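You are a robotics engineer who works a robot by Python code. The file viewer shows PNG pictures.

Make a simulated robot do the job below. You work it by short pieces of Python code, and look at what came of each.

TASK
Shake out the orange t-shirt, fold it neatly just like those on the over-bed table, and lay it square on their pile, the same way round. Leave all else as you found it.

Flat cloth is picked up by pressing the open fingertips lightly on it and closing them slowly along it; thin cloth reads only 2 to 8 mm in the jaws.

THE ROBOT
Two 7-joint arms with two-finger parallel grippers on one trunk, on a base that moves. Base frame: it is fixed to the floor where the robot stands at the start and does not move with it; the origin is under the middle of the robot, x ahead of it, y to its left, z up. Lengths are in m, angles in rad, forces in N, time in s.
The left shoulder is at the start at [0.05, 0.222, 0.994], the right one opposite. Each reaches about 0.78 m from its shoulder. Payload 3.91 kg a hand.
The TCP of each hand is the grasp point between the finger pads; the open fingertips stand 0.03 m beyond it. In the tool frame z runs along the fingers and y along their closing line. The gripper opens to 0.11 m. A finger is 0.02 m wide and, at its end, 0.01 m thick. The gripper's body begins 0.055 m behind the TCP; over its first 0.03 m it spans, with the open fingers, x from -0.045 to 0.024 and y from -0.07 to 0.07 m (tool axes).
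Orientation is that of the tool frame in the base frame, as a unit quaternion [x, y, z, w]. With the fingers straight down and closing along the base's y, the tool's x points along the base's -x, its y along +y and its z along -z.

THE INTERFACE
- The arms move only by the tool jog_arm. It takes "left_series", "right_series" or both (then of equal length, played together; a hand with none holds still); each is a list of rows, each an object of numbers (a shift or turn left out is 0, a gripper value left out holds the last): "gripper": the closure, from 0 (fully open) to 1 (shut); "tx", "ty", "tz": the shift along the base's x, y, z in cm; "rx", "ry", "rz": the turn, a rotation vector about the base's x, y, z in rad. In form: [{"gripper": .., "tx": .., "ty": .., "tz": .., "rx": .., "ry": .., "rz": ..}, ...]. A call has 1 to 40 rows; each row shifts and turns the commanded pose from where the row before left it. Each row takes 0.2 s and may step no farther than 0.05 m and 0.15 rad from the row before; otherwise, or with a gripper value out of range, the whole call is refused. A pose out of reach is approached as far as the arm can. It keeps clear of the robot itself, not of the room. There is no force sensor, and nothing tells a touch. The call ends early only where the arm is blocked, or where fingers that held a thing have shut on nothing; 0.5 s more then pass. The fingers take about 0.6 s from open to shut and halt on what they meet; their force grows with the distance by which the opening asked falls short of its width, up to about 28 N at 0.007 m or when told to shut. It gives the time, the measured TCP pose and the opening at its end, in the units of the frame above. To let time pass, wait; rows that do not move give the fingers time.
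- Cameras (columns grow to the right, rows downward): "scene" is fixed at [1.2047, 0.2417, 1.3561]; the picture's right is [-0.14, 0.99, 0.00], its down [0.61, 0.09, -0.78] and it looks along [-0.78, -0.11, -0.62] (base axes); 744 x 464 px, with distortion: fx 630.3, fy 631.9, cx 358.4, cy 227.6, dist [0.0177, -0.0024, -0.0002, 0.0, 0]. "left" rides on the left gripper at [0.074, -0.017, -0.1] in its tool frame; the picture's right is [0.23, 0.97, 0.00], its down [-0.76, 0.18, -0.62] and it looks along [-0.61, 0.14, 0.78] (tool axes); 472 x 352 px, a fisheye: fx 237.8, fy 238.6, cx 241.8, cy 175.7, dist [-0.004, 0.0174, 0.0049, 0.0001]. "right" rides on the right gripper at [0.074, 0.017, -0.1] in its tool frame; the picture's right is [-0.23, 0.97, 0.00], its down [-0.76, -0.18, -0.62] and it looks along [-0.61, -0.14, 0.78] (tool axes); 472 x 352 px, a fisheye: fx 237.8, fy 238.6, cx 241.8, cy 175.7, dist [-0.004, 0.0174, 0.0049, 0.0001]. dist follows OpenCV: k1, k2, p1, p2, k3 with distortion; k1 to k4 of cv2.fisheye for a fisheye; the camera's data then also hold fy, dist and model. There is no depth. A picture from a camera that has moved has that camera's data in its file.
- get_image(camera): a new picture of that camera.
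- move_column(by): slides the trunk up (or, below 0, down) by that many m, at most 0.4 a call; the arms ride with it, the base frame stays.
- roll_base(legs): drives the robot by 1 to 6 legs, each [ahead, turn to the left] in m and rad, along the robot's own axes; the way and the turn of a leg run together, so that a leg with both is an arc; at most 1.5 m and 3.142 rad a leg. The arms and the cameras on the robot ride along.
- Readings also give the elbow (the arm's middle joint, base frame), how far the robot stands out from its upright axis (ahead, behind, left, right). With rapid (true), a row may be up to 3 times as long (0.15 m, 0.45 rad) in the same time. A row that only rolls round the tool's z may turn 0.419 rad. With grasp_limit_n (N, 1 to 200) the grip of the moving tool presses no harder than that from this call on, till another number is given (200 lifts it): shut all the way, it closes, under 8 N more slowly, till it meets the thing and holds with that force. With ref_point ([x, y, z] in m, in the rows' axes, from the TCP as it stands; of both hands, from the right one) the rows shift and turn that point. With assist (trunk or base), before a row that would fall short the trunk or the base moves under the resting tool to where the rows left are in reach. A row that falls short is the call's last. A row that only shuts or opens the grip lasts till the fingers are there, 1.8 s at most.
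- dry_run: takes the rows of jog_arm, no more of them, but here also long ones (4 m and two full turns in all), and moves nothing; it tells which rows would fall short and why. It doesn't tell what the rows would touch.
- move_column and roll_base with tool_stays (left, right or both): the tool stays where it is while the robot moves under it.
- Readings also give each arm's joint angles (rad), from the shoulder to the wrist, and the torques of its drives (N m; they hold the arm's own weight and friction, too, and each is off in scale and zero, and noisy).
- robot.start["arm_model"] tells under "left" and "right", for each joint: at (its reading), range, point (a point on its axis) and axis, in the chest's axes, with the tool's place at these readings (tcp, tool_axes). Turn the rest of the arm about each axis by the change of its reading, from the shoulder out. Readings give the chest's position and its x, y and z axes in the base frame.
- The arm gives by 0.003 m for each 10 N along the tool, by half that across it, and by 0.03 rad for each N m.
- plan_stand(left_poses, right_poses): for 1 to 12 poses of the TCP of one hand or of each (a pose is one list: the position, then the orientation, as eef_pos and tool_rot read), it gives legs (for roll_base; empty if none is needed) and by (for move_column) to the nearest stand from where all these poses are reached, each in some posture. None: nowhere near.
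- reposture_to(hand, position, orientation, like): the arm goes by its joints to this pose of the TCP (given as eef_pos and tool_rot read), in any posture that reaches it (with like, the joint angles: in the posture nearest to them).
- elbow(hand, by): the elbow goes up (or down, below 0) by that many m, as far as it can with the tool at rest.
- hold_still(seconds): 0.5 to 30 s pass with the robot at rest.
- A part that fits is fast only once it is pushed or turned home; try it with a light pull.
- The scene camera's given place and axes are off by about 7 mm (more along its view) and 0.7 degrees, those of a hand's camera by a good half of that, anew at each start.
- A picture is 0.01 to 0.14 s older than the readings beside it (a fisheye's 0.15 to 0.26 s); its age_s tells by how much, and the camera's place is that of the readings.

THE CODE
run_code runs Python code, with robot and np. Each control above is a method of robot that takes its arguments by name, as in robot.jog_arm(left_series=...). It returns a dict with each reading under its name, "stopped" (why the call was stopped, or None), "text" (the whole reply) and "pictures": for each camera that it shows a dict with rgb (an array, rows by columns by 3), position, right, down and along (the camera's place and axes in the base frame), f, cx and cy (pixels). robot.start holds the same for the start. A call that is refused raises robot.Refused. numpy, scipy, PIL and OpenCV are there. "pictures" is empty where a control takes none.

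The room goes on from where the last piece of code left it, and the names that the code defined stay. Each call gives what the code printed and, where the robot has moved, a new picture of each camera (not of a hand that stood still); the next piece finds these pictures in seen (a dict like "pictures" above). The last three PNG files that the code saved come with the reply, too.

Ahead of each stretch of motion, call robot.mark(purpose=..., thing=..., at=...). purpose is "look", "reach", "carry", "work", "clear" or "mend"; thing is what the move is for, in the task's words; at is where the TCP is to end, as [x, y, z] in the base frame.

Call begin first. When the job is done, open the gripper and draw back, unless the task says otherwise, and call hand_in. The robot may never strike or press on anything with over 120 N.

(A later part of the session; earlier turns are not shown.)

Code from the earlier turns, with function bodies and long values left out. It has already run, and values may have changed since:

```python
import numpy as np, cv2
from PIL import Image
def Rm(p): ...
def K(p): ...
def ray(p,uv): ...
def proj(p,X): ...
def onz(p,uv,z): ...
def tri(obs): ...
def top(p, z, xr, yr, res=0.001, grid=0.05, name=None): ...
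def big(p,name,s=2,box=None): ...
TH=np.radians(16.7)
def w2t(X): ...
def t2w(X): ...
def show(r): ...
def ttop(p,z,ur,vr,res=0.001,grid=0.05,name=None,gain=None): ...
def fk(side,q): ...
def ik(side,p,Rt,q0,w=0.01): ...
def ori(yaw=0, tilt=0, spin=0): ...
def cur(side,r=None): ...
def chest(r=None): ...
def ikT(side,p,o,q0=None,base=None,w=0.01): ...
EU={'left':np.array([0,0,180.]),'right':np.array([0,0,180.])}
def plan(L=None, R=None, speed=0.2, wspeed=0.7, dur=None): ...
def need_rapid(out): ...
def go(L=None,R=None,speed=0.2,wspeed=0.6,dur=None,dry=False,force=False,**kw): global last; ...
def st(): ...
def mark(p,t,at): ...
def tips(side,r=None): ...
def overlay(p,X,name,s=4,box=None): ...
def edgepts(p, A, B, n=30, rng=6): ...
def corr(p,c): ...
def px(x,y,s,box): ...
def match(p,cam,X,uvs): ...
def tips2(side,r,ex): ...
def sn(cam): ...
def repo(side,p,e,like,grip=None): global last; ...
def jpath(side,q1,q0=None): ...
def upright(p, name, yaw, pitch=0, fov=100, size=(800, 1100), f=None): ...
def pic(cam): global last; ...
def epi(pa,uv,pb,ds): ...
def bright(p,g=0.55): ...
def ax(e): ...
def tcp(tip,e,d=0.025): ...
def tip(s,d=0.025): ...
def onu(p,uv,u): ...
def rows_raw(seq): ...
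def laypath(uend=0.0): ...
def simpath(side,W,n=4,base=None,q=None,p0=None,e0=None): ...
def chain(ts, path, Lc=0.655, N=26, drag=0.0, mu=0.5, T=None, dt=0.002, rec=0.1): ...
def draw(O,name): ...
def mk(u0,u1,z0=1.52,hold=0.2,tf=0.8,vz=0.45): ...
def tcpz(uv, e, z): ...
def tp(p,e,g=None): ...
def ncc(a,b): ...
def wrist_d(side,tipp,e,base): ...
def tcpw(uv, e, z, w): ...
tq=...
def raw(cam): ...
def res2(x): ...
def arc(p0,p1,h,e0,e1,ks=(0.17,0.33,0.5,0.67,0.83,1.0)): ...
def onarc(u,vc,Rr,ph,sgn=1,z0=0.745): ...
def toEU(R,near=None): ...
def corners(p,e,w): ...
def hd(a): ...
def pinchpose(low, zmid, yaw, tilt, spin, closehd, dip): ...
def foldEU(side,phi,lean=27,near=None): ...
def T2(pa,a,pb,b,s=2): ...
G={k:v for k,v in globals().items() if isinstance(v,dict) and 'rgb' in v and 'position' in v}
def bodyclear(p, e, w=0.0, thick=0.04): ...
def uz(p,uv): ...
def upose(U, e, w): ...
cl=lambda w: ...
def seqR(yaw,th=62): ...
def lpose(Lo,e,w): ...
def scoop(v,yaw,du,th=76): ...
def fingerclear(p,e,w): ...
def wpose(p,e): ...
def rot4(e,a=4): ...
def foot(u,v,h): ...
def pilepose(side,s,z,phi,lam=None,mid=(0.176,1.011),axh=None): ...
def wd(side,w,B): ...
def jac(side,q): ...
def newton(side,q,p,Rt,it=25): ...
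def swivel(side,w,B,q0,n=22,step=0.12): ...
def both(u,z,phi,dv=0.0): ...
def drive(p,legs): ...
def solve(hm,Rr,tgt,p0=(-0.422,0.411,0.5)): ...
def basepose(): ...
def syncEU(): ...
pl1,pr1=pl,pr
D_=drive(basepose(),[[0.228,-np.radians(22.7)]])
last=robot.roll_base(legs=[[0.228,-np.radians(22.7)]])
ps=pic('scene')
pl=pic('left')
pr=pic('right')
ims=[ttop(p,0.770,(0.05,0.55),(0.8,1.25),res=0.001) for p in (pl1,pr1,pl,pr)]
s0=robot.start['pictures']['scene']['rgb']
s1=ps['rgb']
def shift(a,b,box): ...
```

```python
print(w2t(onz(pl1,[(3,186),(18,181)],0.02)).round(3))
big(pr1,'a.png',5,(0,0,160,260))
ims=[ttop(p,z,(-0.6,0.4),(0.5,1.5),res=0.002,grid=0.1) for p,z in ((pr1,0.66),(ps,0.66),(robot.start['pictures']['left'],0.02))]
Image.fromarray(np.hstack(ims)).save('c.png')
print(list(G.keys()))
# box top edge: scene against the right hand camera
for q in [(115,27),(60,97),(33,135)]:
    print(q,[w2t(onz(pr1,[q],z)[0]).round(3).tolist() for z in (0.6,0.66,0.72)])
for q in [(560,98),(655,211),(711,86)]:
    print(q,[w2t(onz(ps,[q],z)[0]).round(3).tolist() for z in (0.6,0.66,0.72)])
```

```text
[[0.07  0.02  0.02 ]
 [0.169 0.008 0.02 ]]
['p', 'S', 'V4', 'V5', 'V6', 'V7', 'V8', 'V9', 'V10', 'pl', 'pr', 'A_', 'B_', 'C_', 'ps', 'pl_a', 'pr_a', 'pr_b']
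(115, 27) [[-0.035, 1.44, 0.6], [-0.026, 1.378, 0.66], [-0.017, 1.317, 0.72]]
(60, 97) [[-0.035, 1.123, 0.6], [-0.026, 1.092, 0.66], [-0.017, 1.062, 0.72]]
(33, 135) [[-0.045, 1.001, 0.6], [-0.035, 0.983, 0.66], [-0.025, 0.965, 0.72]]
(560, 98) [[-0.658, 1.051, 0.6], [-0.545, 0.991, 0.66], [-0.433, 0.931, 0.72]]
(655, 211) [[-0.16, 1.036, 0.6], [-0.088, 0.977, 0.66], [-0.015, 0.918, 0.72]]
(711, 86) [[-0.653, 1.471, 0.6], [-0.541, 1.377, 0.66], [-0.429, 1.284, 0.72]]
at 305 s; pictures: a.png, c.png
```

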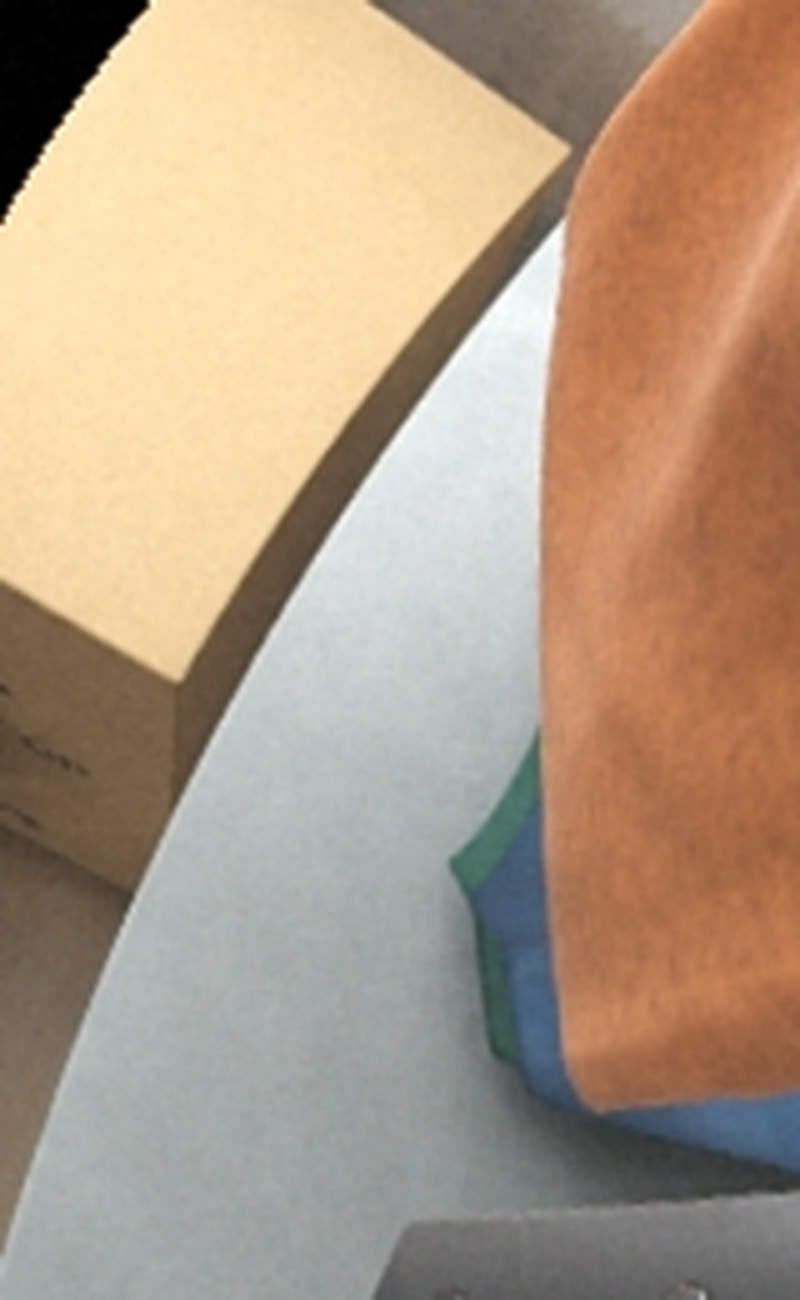

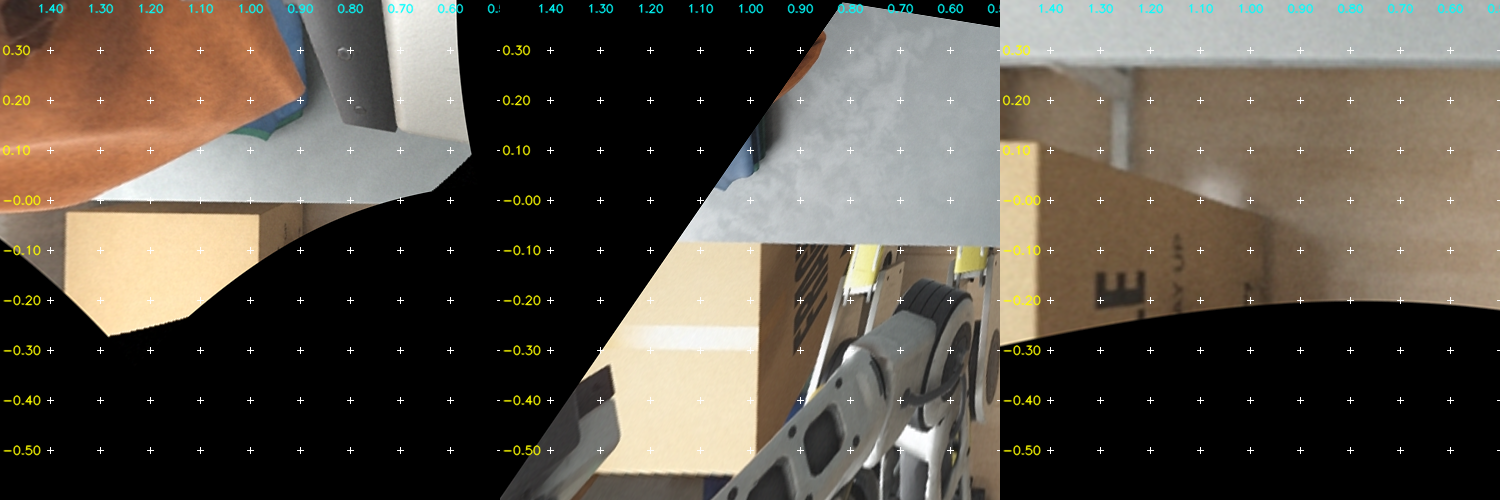

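```python
def rel(P,B):
    h=np.radians(B[2]); d=np.array(P[:2])-B[:2]; return np.round([d[0]*np.cos(h)+d[1]*np.sin(h),-d[0]*np.sin(h)+d[1]*np.cos(h),P[2]],3)
for nm,q in (('hub',(526,222)),('knee motor',(500,210)),('left yellow end',(497,181)),('right hip',(329,133)),('right yellow end',(408,224))):
    print(nm,[rel(w2t(onz(ps,[q],z)[0]),np.array([-0.422,0.628,28.7])).tolist() for z in (0.05,0.1,0.15,0.2,0.3,0.5)])
MID=(0.176,1.007)
def pp(s,z,phi,lamL=23,lamR=43,mid=None,axh=None): return pilepose('left',s,z,phi,lamL,mid or MID,axh),pilepose('right',s,z,phi,lamR,mid or MID,axh)
Bc=basepose()+(0.988,)
for ph in (62,70,78): 
    w=pp(0.28,1.095,ph); print(ph,wd('left',w[0],Bc),wd('right',w[1],Bc))
W=[pp(0.28,1.10,72),pp(0.275,1.065,72),pp(0.19,1.03,64),pp(0.11,0.965,56),pp(0.045,0.88,48),pp(0.005,0.80,42)]
L=[w[0] for w in W]; R=[w[1] for w in W]
simpath('left',L); simpath('right',R)
go(L=L,R=R,dur=[1.6,0.5,0.8,0.8,0.8,0.8],dry=True)
```

```text
hub [[-0.13, 0.631, 0.05], [-0.092, 0.574, 0.1], [-0.053, 0.517, 0.15], [-0.015, 0.46, 0.2], [0.062, 0.346, 0.3], [0.215, 0.119, 0.5]]
knee motor [[-0.231, 0.613, 0.05], [-0.188, 0.557, 0.1], [-0.146, 0.501, 0.15], [-0.104, 0.445, 0.2], [-0.02, 0.332, 0.3], [0.149, 0.108, 0.5]]
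left yellow end [[-0.36, 0.74, 0.05], [-0.313, 0.679, 0.1], [-0.266, 0.618, 0.15], [-0.218, 0.557, 0.2], [-0.124, 0.435, 0.3], [0.065, 0.19, 0.5]]
right hip [[-1.035, 0.463, 0.05], [-0.962, 0.412, 0.1], [-0.889, 0.362, 0.15], [-0.816, 0.312, 0.2], [-0.669, 0.211, 0.3], [-0.376, 0.009, 0.5]]
right yellow end [[-0.368, 0.312, 0.05], [-0.321, 0.267, 0.1], [-0.273, 0.222, 0.15], [-0.226, 0.178, 0.2], [-0.131, 0.089, 0.3], [0.059, -0.09, 0.5]]
62 (np.float64(0.5868920199016437), np.float64(0.43841668319364)) (np.float64(0.5835504540849905), np.float64(-0.004783310882968211))
70 (np.float64(0.5687888186567713), np.float64(0.43918279092519286)) (np.float64(0.5696685423166835), np.float64(-0.004174627807361789))
78 (np.float64(0.5543228450811194), np.float64(0.439701966939921)) (np.float64(0.5585961445581181), np.float64(-0.0037621353596150875))
left [0.423 1.139 1.109] [ 1.58  0.53 -0.36  0.67  1.23 -1.16 -2.09] 0.0 0.0 [0.03  1.1   1.008]
left [0.418 1.139 1.074] [ 1.43  0.57 -0.33  0.83  1.25 -1.13 -2.05] 0.0 0.0 [0.022 1.111 0.971]
left [0.335 1.133 1.042] [ 1.17  0.78 -0.27  1.32  1.3  -1.3  -1.74] 0.0 0.0 [-0.034  1.155  0.921]
left [0.257 1.128 0.98 ] [ 0.81  0.98 -0.11  1.66  1.42 -1.34 -1.57] 0.0 0.0 [-0.108  1.184  0.886]
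left [0.194 1.123 0.898] [ 0.32  1.05  0.18  1.88  1.47 -1.33 -1.55] 0.0 0.0 [-0.181  1.188  0.855]
left [0.157 1.121 0.821] [ 0.    0.96  0.35  1.95  1.43 -1.33 -1.61] 0.0 0.0 [-0.223  1.169  0.822]
right [0.441 0.902 1.107] [ 1.56 -0.26 -0.43  0.67 -2.45  0.83 -1.49] 0.0 0.0 [0.125 0.607 1.004]
right [0.436 0.901 1.072] [ 1.43 -0.24 -0.47  0.82 -2.5   0.83 -1.45] 0.0 0.0 [0.127 0.6   0.966]
right [0.352 0.896 1.04 ] [ 1.2  -0.19 -0.53  1.33 -2.65  1.16 -1.14] 0.0 0.0 [0.119 0.587 0.9  ]
right [0.274 0.89  0.977] [ 0.97 -0.17 -0.61  1.68 -2.73  1.36 -0.94] 0.0 0.0 [0.093 0.579 0.837]
right [0.211 0.886 0.895] [ 0.72 -0.14 -0.73  1.89 -2.81  1.41 -0.82] 0.0 0.0 [0.05  0.563 0.778]
right [0.173 0.883 0.816] [ 0.63  0.02 -0.92  1.95 -2.81  1.29 -0.61] 0.0 0.0 [0.036 0.516 0.754]
rows 27 max step 3.1 0.05 every row is in reach
at 305 s; pictures: scene
```

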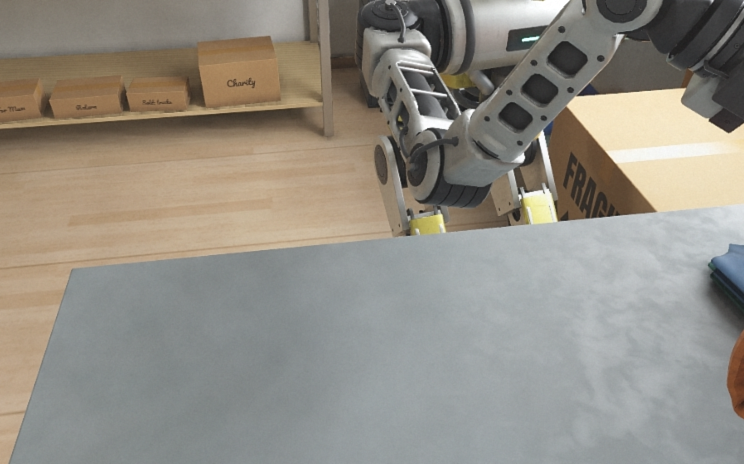

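```python
def raise_elbow(side,zt):
    q=np.array(last[side+'_joint angles']); c,A=chest(); p,Rt,_,_=fk(side,q)
    for k in range(200):
        a,b,J,pts=jac(side,q); z=(c+A@pts[3])[2]
        if z>=zt: break
        nv=np.linalg.svd(J)[2][-1]; z2=(c+A@fk(side,q+0.01*nv)[2][3])[2]
        q,_=newton(side,q+0.02*nv*np.sign(z2-z),p,Rt,5)
    return q,z
W=[pp(0.28,1.10,72),pp(0.275,1.065,72),pp(0.19,1.03,64),pp(0.11,0.965,56),pp(0.045,0.88,49),pp(0.005,0.80,44)]
R=[w[1] for w in W]+[tq(tip_:=np.array([0.15,0.87,0.82]),foldEU('right',44,43)+[4,0,0]),tq((0.14,0.84,0.90),foldEU('right',35,35))]
for zt in (1.03,1.08):
    q,z=raise_elbow('right',zt); print(z,q.round(2)); simpath('right',R,q=q)
```

```text
1.0316817870726467 [ 1.7   0.49 -1.04  1.33 -1.64  1.   -1.13]
right [0.441 0.902 1.107] [ 1.74 -0.09 -1.15  0.67 -1.86  0.61 -1.28] 0.0 0.0 [0.134 0.567 1.046]
right [0.436 0.901 1.072] [ 1.67 -0.02 -1.2   0.82 -1.98  0.57 -1.14] 0.0 0.0 [0.143 0.549 1.024]
right [0.352 0.896 1.04 ] [ 1.6   0.14 -1.22  1.33 -2.24  0.81 -0.65] 0.0 0.0 [0.151 0.5   1.002]
right [0.274 0.89  0.977] [ 1.48  0.21 -1.24  1.68 -2.38  0.98 -0.35] 0.0 0.0 [0.152 0.478 0.967]
right [0.211 0.886 0.894] [ 1.3   0.24 -1.31  1.9  -2.54  1.07 -0.15] 0.0 0.0 [0.143 0.471 0.915]
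right [0.172 0.883 0.816] [ 1.13  0.25 -1.4   1.96 -2.71  1.06 -0.05] 0.0 0.0 [0.125 0.466 0.865]
right [0.136 0.849 0.836] [ 1.13  0.33 -1.39  2.18 -2.71  1.19  0.01] 0.0 0.0 [0.124 0.442 0.868]
right [0.126 0.823 0.92 ] [ 1.35  0.23 -1.16  2.2  -2.3   1.59  0.13] 0.0 0.0 [0.147 0.474 0.931]
1.081406808966794 [ 1.92  0.56 -1.43  1.33 -1.36  0.78 -1.15]
right [0.441 0.902 1.107] [ 1.86 -0.06 -1.49  0.67 -1.54  0.49 -1.25] 0.0 0.0 [0.129 0.559 1.073]
right [0.436 0.901 1.072] [ 1.83  0.   -1.58  0.82 -1.68  0.41 -1.05] 0.0 0.0 [0.137 0.541 1.063]
right [0.352 0.896 1.04 ] [ 1.86  0.18 -1.6   1.33 -2.08  0.58 -0.42] 0.0 0.0 [0.141 0.487 1.071]
right [0.274 0.89  0.977] [ 1.78  0.26 -1.59  1.68 -2.29  0.76 -0.08] 0.0 0.0 [0.146 0.465 1.047]
right [0.211 0.886 0.894] [ 1.61  0.27 -1.62  1.9  -2.5   0.89  0.15] 0.0 0.0 [0.152 0.463 0.999]
right [0.172 0.883 0.816] [ 1.43  0.25 -1.69  1.96 -2.69  0.93  0.28] 0.0 0.0 [0.149 0.467 0.945]
right [0.136 0.849 0.836] [ 1.45  0.34 -1.67  2.18 -2.69  1.06  0.32] 0.0 0.0 [0.148 0.442 0.953]
right [0.126 0.823 0.92 ] [ 1.69  0.32 -1.44  2.2  -2.16  1.31  0.35] 0.0 0.0 [0.148 0.449 1.025]
at 305 s; pictures: none, as the robot has not moved
```

```python
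w=pp(0.265,1.10,72)
mark('carry','orange t-shirt',pp(0.0,0.80,46)[0][0])
last=robot.elbow(hand='right',by=0.105); st(); print(w2t(last['right_elbow']))
if not last['stopped']:
    go(L=[w[0]],R=[w[1]],dur=[2.0])
ps=pic('scene'); pl=pic('left'); pr=pic('right'); pl3,pr3=pl,pr
Image.fromarray(np.hstack([pl['rgb'],pr['rgb']])).resize((1888,704),Image.LANCZOS).save('b.png')
ims=[ttop(p,0.772,(0.05,0.55),(0.8,1.25),res=0.0008) for p in (pl,pr)]
Image.fromarray(np.hstack(ims)).save('c.png')
```

```text
t 306.5 stopped None | L [0.3493 0.9644 1.1239] 0.007 | R [0.3803 0.7289 1.1201] 0.0084 | chest [-0.226  0.695  0.987] hd 7.8
  qL [1.492, 0.496, -0.525, 1.415, 1.016, -1.487, -1.201] qR [1.817, 0.539, -1.244, 1.333, -1.492, 0.881, -1.131] oerr [np.float64(0.0), np.float64(0.2)]
[0.12605498 0.38188368 1.058     ]
t 310.1 stopped None | L [0.4065 1.138  1.1093] 0.007 | R [0.4259 0.9011 1.1068] 0.0084 | chest [-0.226  0.695  0.987] hd 7.8
  qL [1.51, 0.576, -0.349, 0.827, 1.237, -1.185, -2.004] qR [1.806, -0.012, -1.354, 0.803, -1.792, 0.562, -1.108] oerr [np.float64(0.2), np.float64(0.3)]
at 311 s; pictures: scene, right, left, b.png, c.png
```

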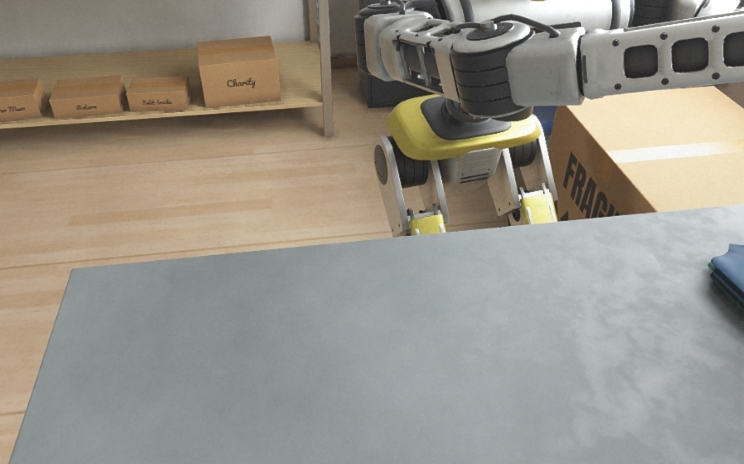

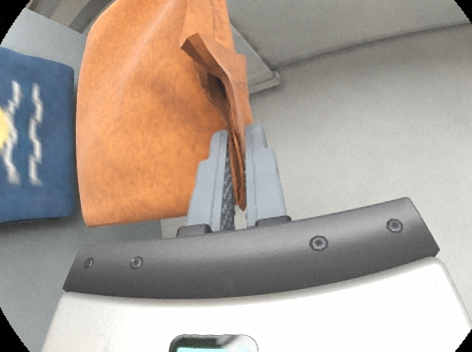

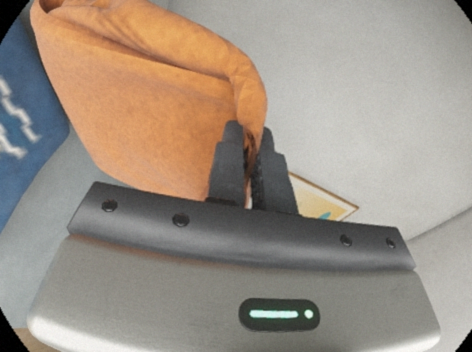

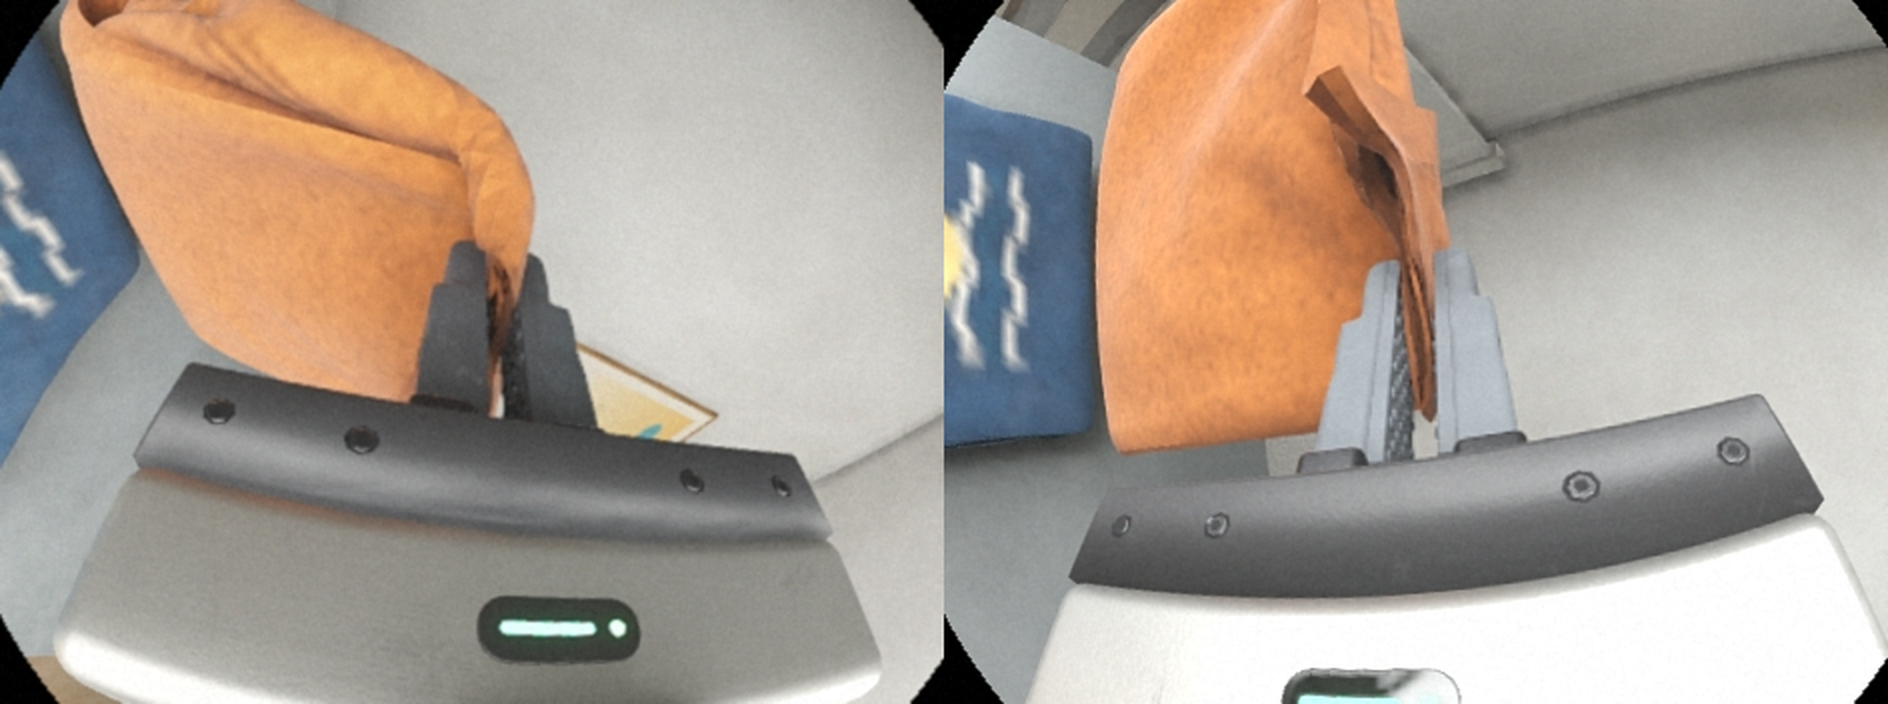

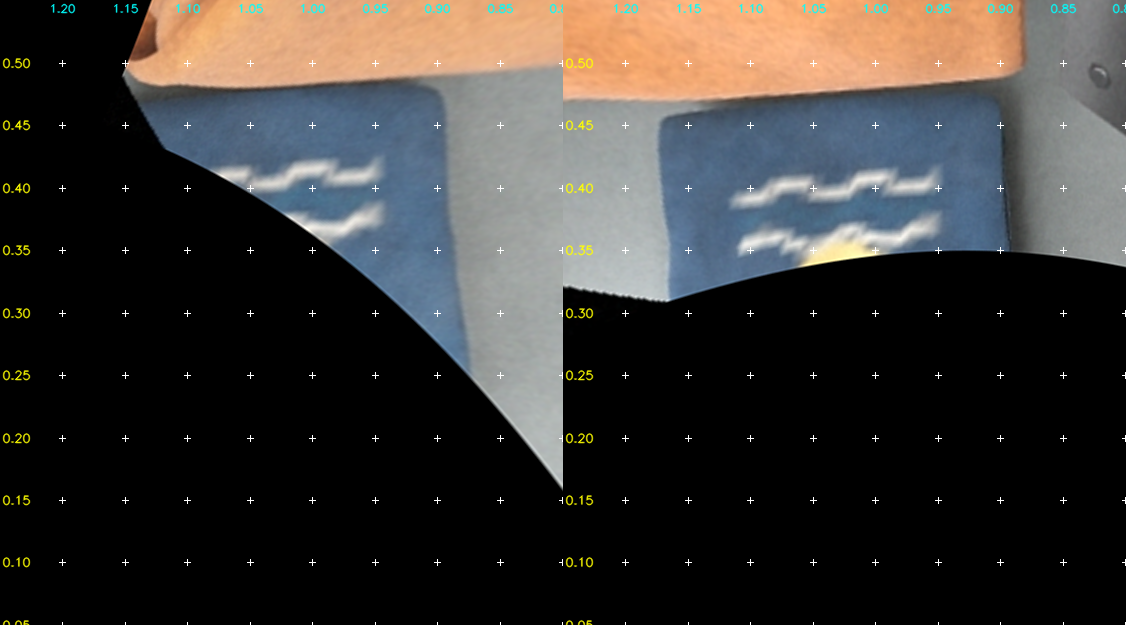

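```python
MID=(0.177,1.010)
W=[pp(0.252,1.078,70),pp(0.18,1.04,64),pp(0.10,0.98,57),pp(0.04,0.895,50),pp(0.012,0.825,47)]
L=[w[0] for w in W]; R=[w[1] for w in W]
simpath('left',L); q=simpath('right',R)
print([bodyclear(w[0],w[1]) for w in L+R])
go(L=L,R=R,dur=[0.7,0.8,0.8,0.8,0.7])
print(w2t(last['right_elbow']),w2t(last['left_elbow']))
ps=pic('scene'); pl=pic('left'); pr=pic('right')
Image.fromarray(np.hstack([pl['rgb'],pr['rgb']])).resize((1888,704),Image.LANCZOS).save('b.png')
ims=[ttop(p,0.785,(0.05,0.55),(0.8,1.25),res=0.0008) for p in (pl,pr,ps)]
Image.fromarray(np.hstack(ims)).save('c.png')
```

```text
left [0.396 1.14  1.087] [ 1.43  0.62 -0.35  0.92  1.25 -1.2  -1.96] 0.0 0.0 [0.013 1.122 0.972]
left [0.326 1.135 1.052] [ 1.19  0.81 -0.28  1.34  1.32 -1.32 -1.72] 0.0 0.0 [-0.038  1.159  0.926]
left [0.248 1.13  0.995] [ 0.82  1.01 -0.09  1.68  1.44 -1.35 -1.56] 0.0 0.0 [-0.113  1.188  0.892]
left [0.19  1.126 0.913] [ 0.31  1.05  0.23  1.89  1.49 -1.33 -1.55] 0.0 0.0 [-0.183  1.188  0.856]
left [0.163 1.124 0.844] [ 0.03  0.94  0.39  1.96  1.43 -1.31 -1.63] 0.0 0.0 [-0.219  1.168  0.819]
right [0.414 0.903 1.086] [ 1.79  0.03 -1.4   0.92 -1.89  0.56 -0.95] 0.0 0.0 [0.14  0.533 1.054]
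right [0.344 0.898 1.05 ] [ 1.75  0.17 -1.41  1.35 -2.15  0.72 -0.51] 0.0 0.0 [0.147 0.491 1.044]
right [0.265 0.892 0.992] [ 1.67  0.24 -1.42  1.7  -2.32  0.9  -0.19] 0.0 0.0 [0.15  0.471 1.019]
right [0.207 0.888 0.909] [ 1.51  0.25 -1.47  1.91 -2.49  1.    0.02] 0.0 0.0 [0.151 0.467 0.97 ]
right [0.18  0.886 0.84 ] [ 1.36  0.25 -1.55  1.96 -2.68  1.    0.12] 0.0 0.0 [0.145 0.467 0.925]
[0.2958, 0.2673, 0.2188, 0.1456, 0.0808, 0.283, 0.2509, 0.1984, 0.1216, 0.0553]
t 314.9 stopped None | L [0.1631 1.1247 0.8444] 0.007 | R [0.1798 0.8864 0.8403] 0.0084 | chest [-0.227  0.695  0.988] hd 7.8
  qL [0.002, 0.979, 0.379, 1.958, 1.463, -1.269, -1.639] qR [1.388, 0.248, -1.581, 1.96, -2.679, 0.998, 0.155] oerr [np.float64(0.4), np.float64(0.4)]
[0.14684095 0.46856668 0.934     ] [-0.22440323  1.17295703  0.829     ]
at 315 s; pictures: scene, right, left, b.png, c.png
```

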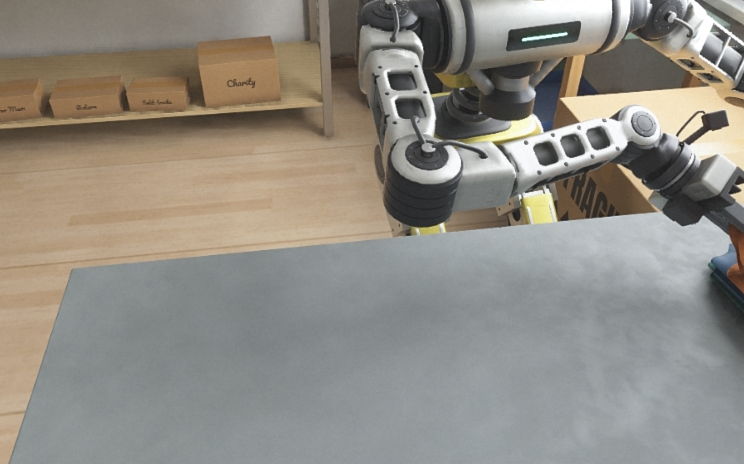

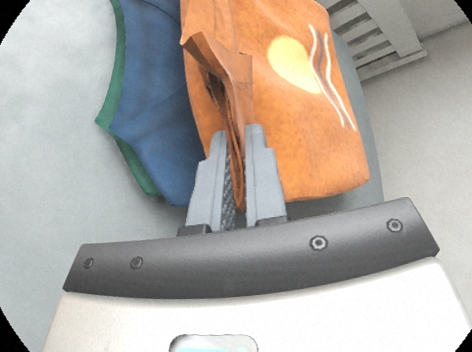

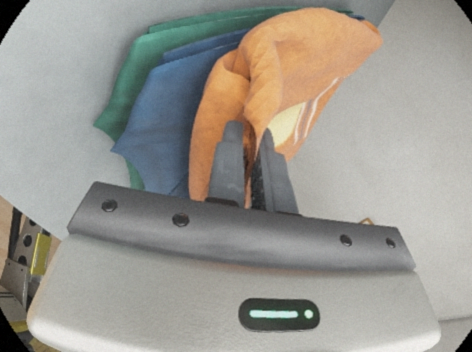

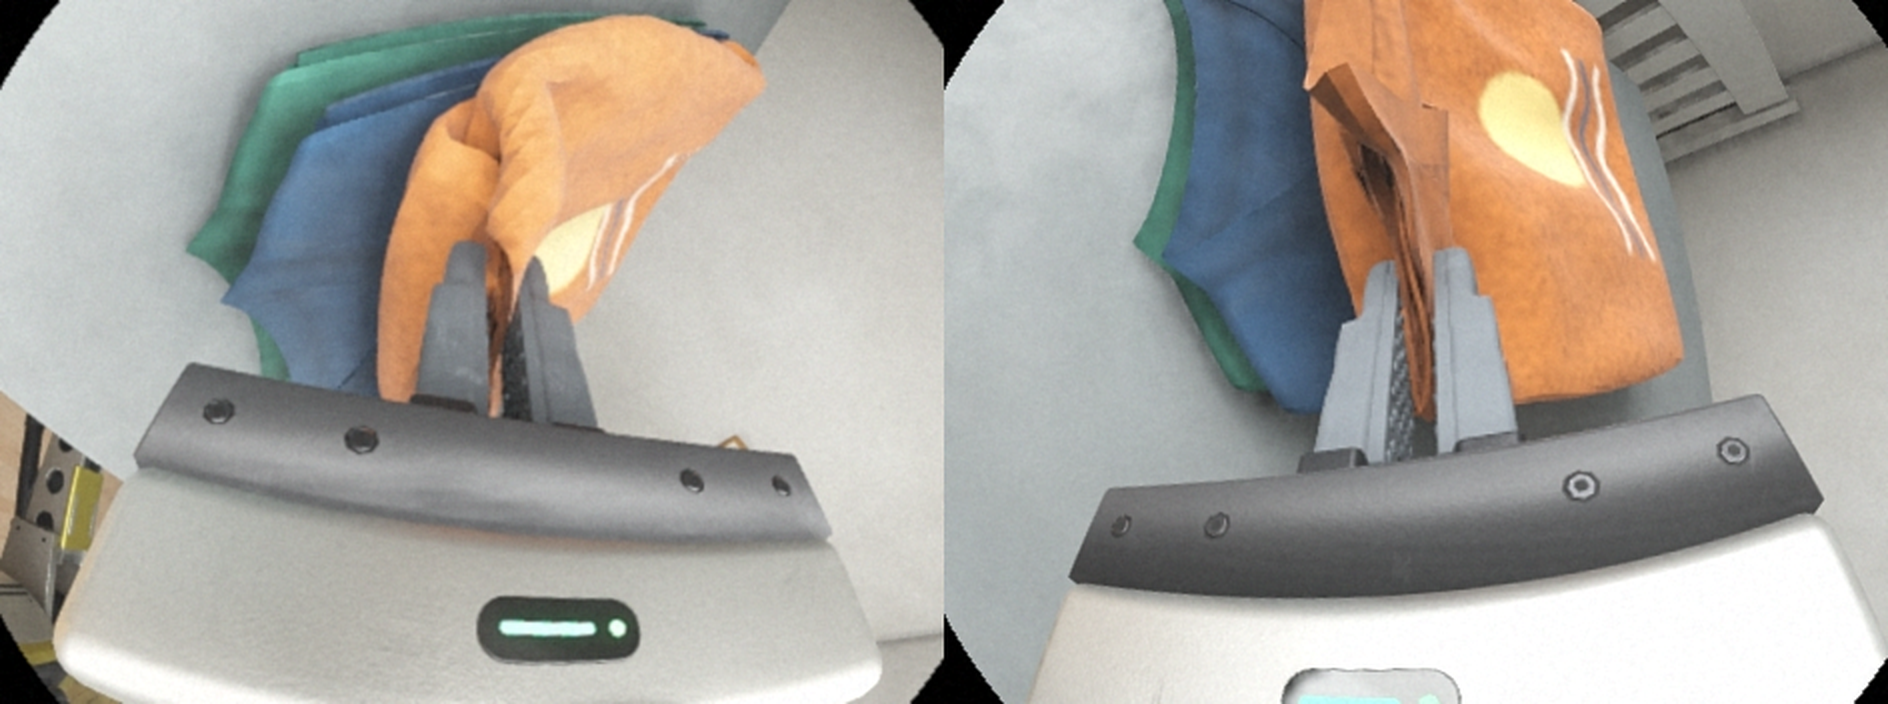

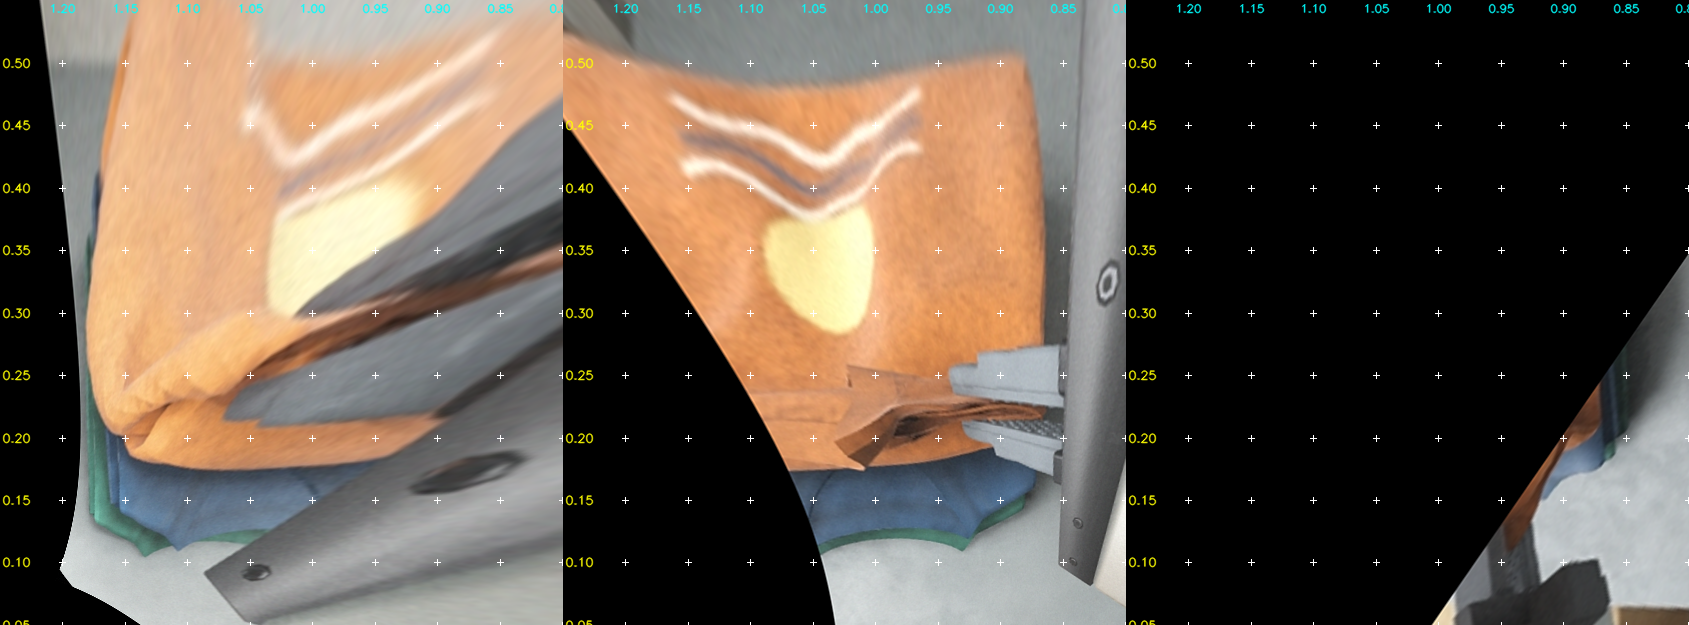

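```python
big(pl,'a.png',7,(240,0,400,180)); big(pr,'b.png',6,(240,0,400,220))
print(w2t(pl['position']).round(3),w2t(pr['position']).round(3))
for nm,a_,b_ in (('wave3 right end',(611,277),(1650-944,257)),('wave1 right end',(592,288),(1630-944,252)),('wave3 left end',(690,152),(1596-944,65)),('wave1 left end',(676,156),(1566-944,50)),('far R corner',(578,322),(1681-944,360))):
    print(nm,T2(pl,a_,pr,b_))
```

```text
[0.094 1.227 0.877] [0.103 0.869 0.94 ]
wave3 right end (array([0.408, 0.951, 0.811]), [array([-0.1, -0. ]), array([ 0.1, -0. ])])
wave1 right end (array([0.381, 0.95 , 0.809]), [array([-0.1, -0. ]), array([ 0.1, -0. ])])
wave3 left end (array([0.388, 1.1  , 0.815]), [array([3.4, 1.7]), array([-2.8,  1.4])])
wave1 left end (array([0.36 , 1.103, 0.812]), [array([1.1, 0.5]), array([-0.9,  0.4])])
far R corner (array([0.411, 0.877, 0.814]), [array([1.8, 0.8]), array([-2.7,  0.9])])
at 315 s; pictures: a.png, b.png
```

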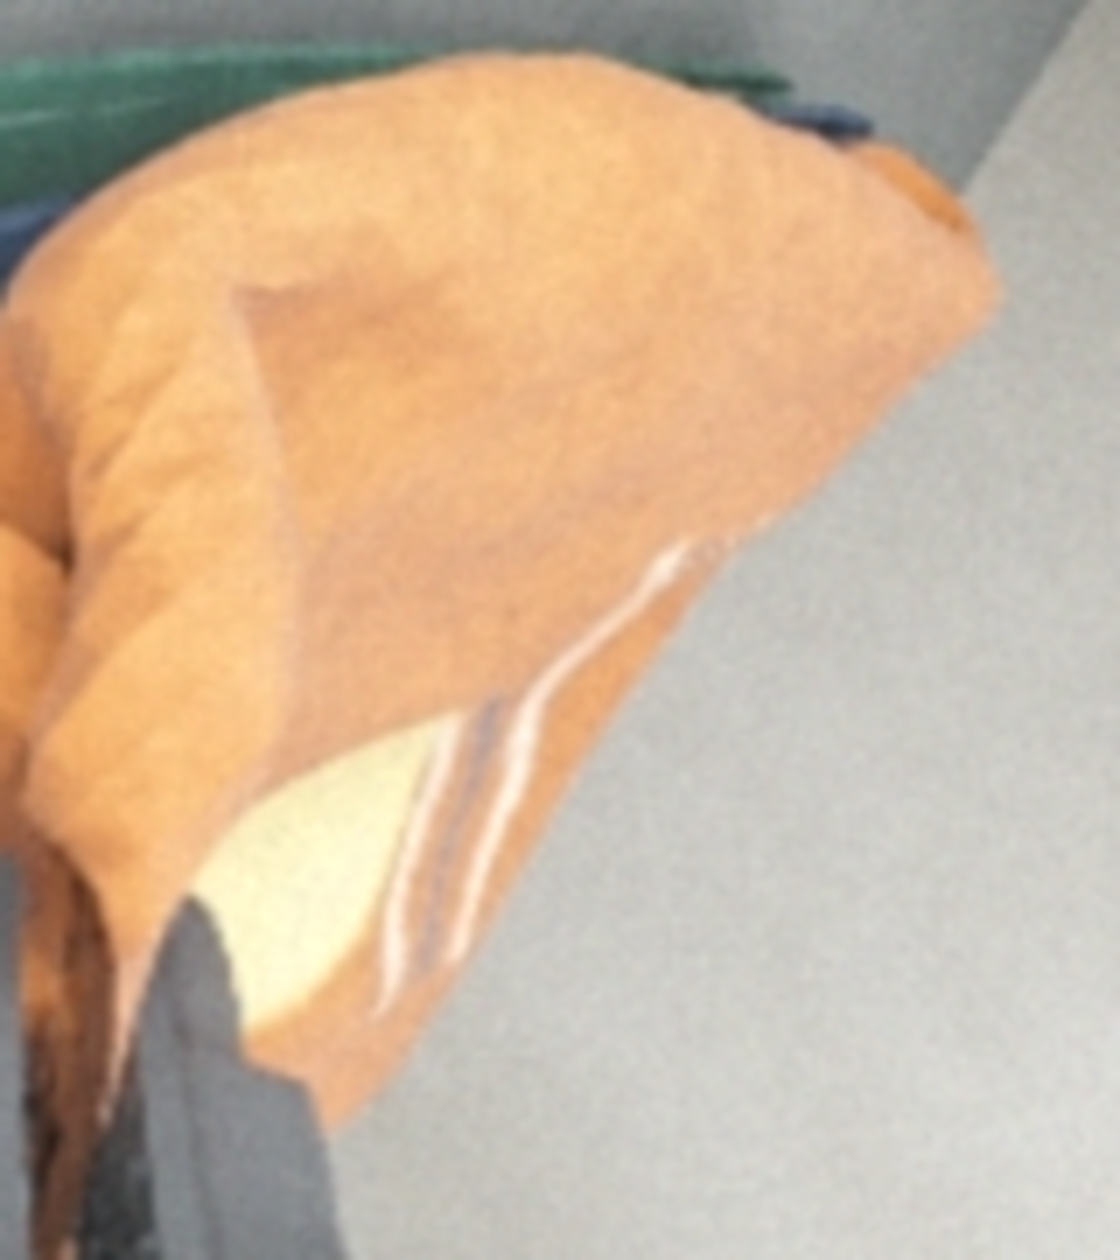

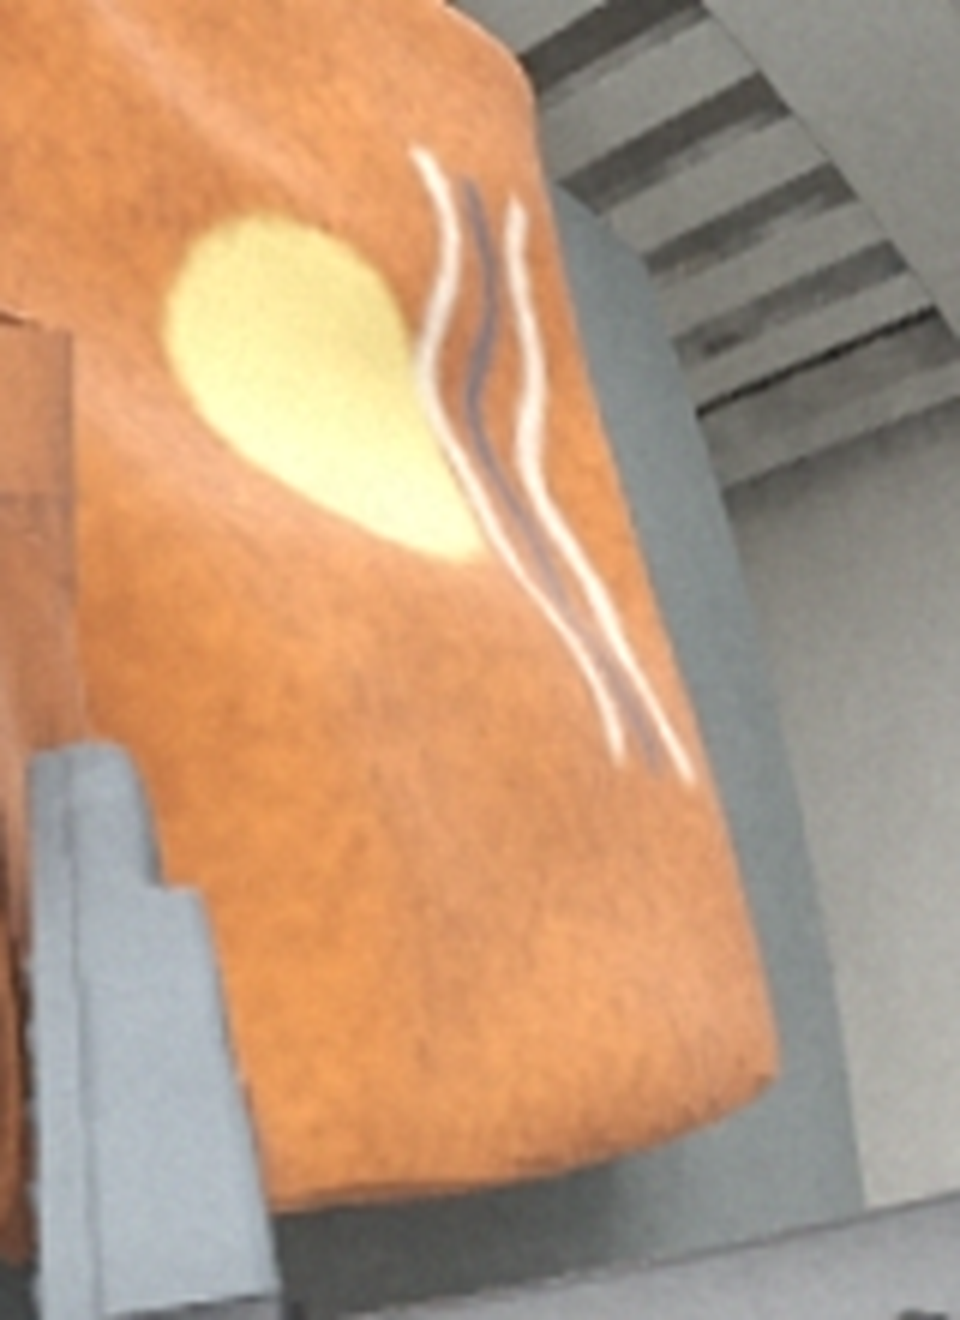

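```python
MID=(0.177,1.015)
W=[pp(0.06,0.905,51,mid=(0.177,1.011)),pp(0.13,0.99,58,mid=(0.177,1.012)),pp(0.205,1.065,65,mid=(0.177,1.014)),pp(0.25,1.10,70),pp(0.262,1.098,71)]
L=[w[0] for w in W]; R=[w[1] for w in W]
mark('mend','orange t-shirt (square on the pile)',pp(0.0,0.80,46)[0][0])
go(L=L,R=R,dur=[0.7,0.8,0.8,0.7,0.6])
pl=pic('left'); pr=pic('right')
ims=[ttop(p,0.772,(0.25,0.6),(0.8,1.25),res=0.0008) for p in (pl,pr)]
Image.fromarray(np.hstack(ims)).save('c.png')
```

```text
t 319.8 stopped None | L [0.4061 1.1459 1.1067] 0.007 | R [0.4232 0.9086 1.1055] 0.0084 | chest [-0.226  0.695  0.986] hd 7.8
  qL [1.538, 0.578, -0.36, 0.771, 1.251, -1.199, -2.025] qR [1.82, -0.038, -1.374, 0.771, -1.759, 0.565, -1.11] oerr [np.float64(0.4), np.float64(0.4)]
at 321 s; pictures: scene, right, left, c.png
```

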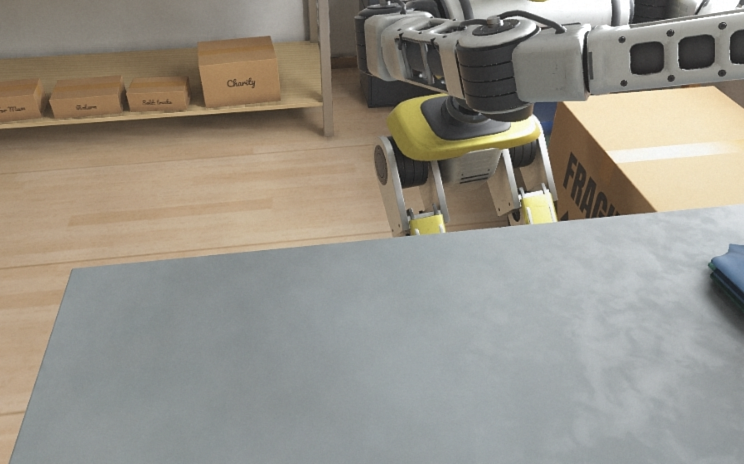

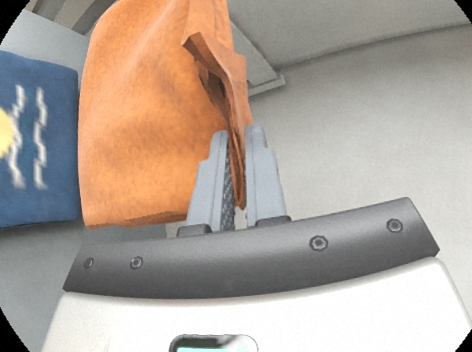

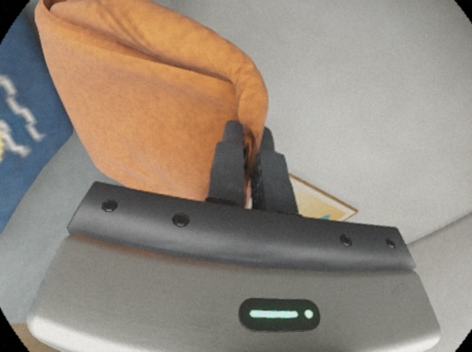

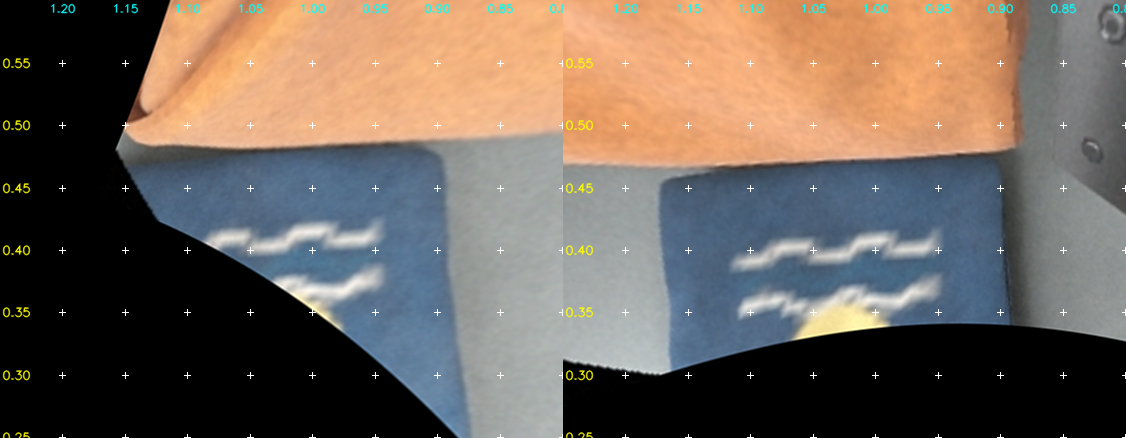

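```python
W=[pp(0.256,1.072,70),pp(0.203,1.028,65),pp(0.135,0.970,58),pp(0.068,0.898,51),pp(0.018,0.828,47)]
L=[w[0] for w in W]; R=[w[1] for w in W]
mark('carry','orange t-shirt',pp(0.0,0.80,46)[0][0])
go(L=L,R=R,dur=[0.7,0.7,0.8,0.8,0.7])
print(w2t(last['right_elbow']),w2t(last['left_elbow']))
ps=pic('scene'); pl=pic('left'); pr=pic('right')
big(pl,'a.png',7,(240,0,400,180)); big(pr,'b.png',6,(240,0,400,220))
ims=[ttop(p,0.785,(0.05,0.55),(0.8,1.25),res=0.0008) for p in (pl,pr)]
Image.fromarray(np.hstack(ims)).save('c.png')
```

```text
t 324.8 stopped None | L [0.1685 1.1293 0.8465] 0.007 | R [0.1851 0.8918 0.8426] 0.0084 | chest [-0.226  0.695  0.989] hd 7.8
  qL [0.0, 1.033, 0.346, 1.934, 1.491, -1.216, -1.635] qR [1.382, 0.236, -1.573, 1.93, -2.677, 0.984, 0.147] oerr [np.float64(0.3), np.float64(0.6)]
[0.14703257 0.47268533 0.934     ] [-0.22526517  1.18052387  0.842     ]
at 325 s; pictures: scene, right, left, a.png, b.png, c.png
```

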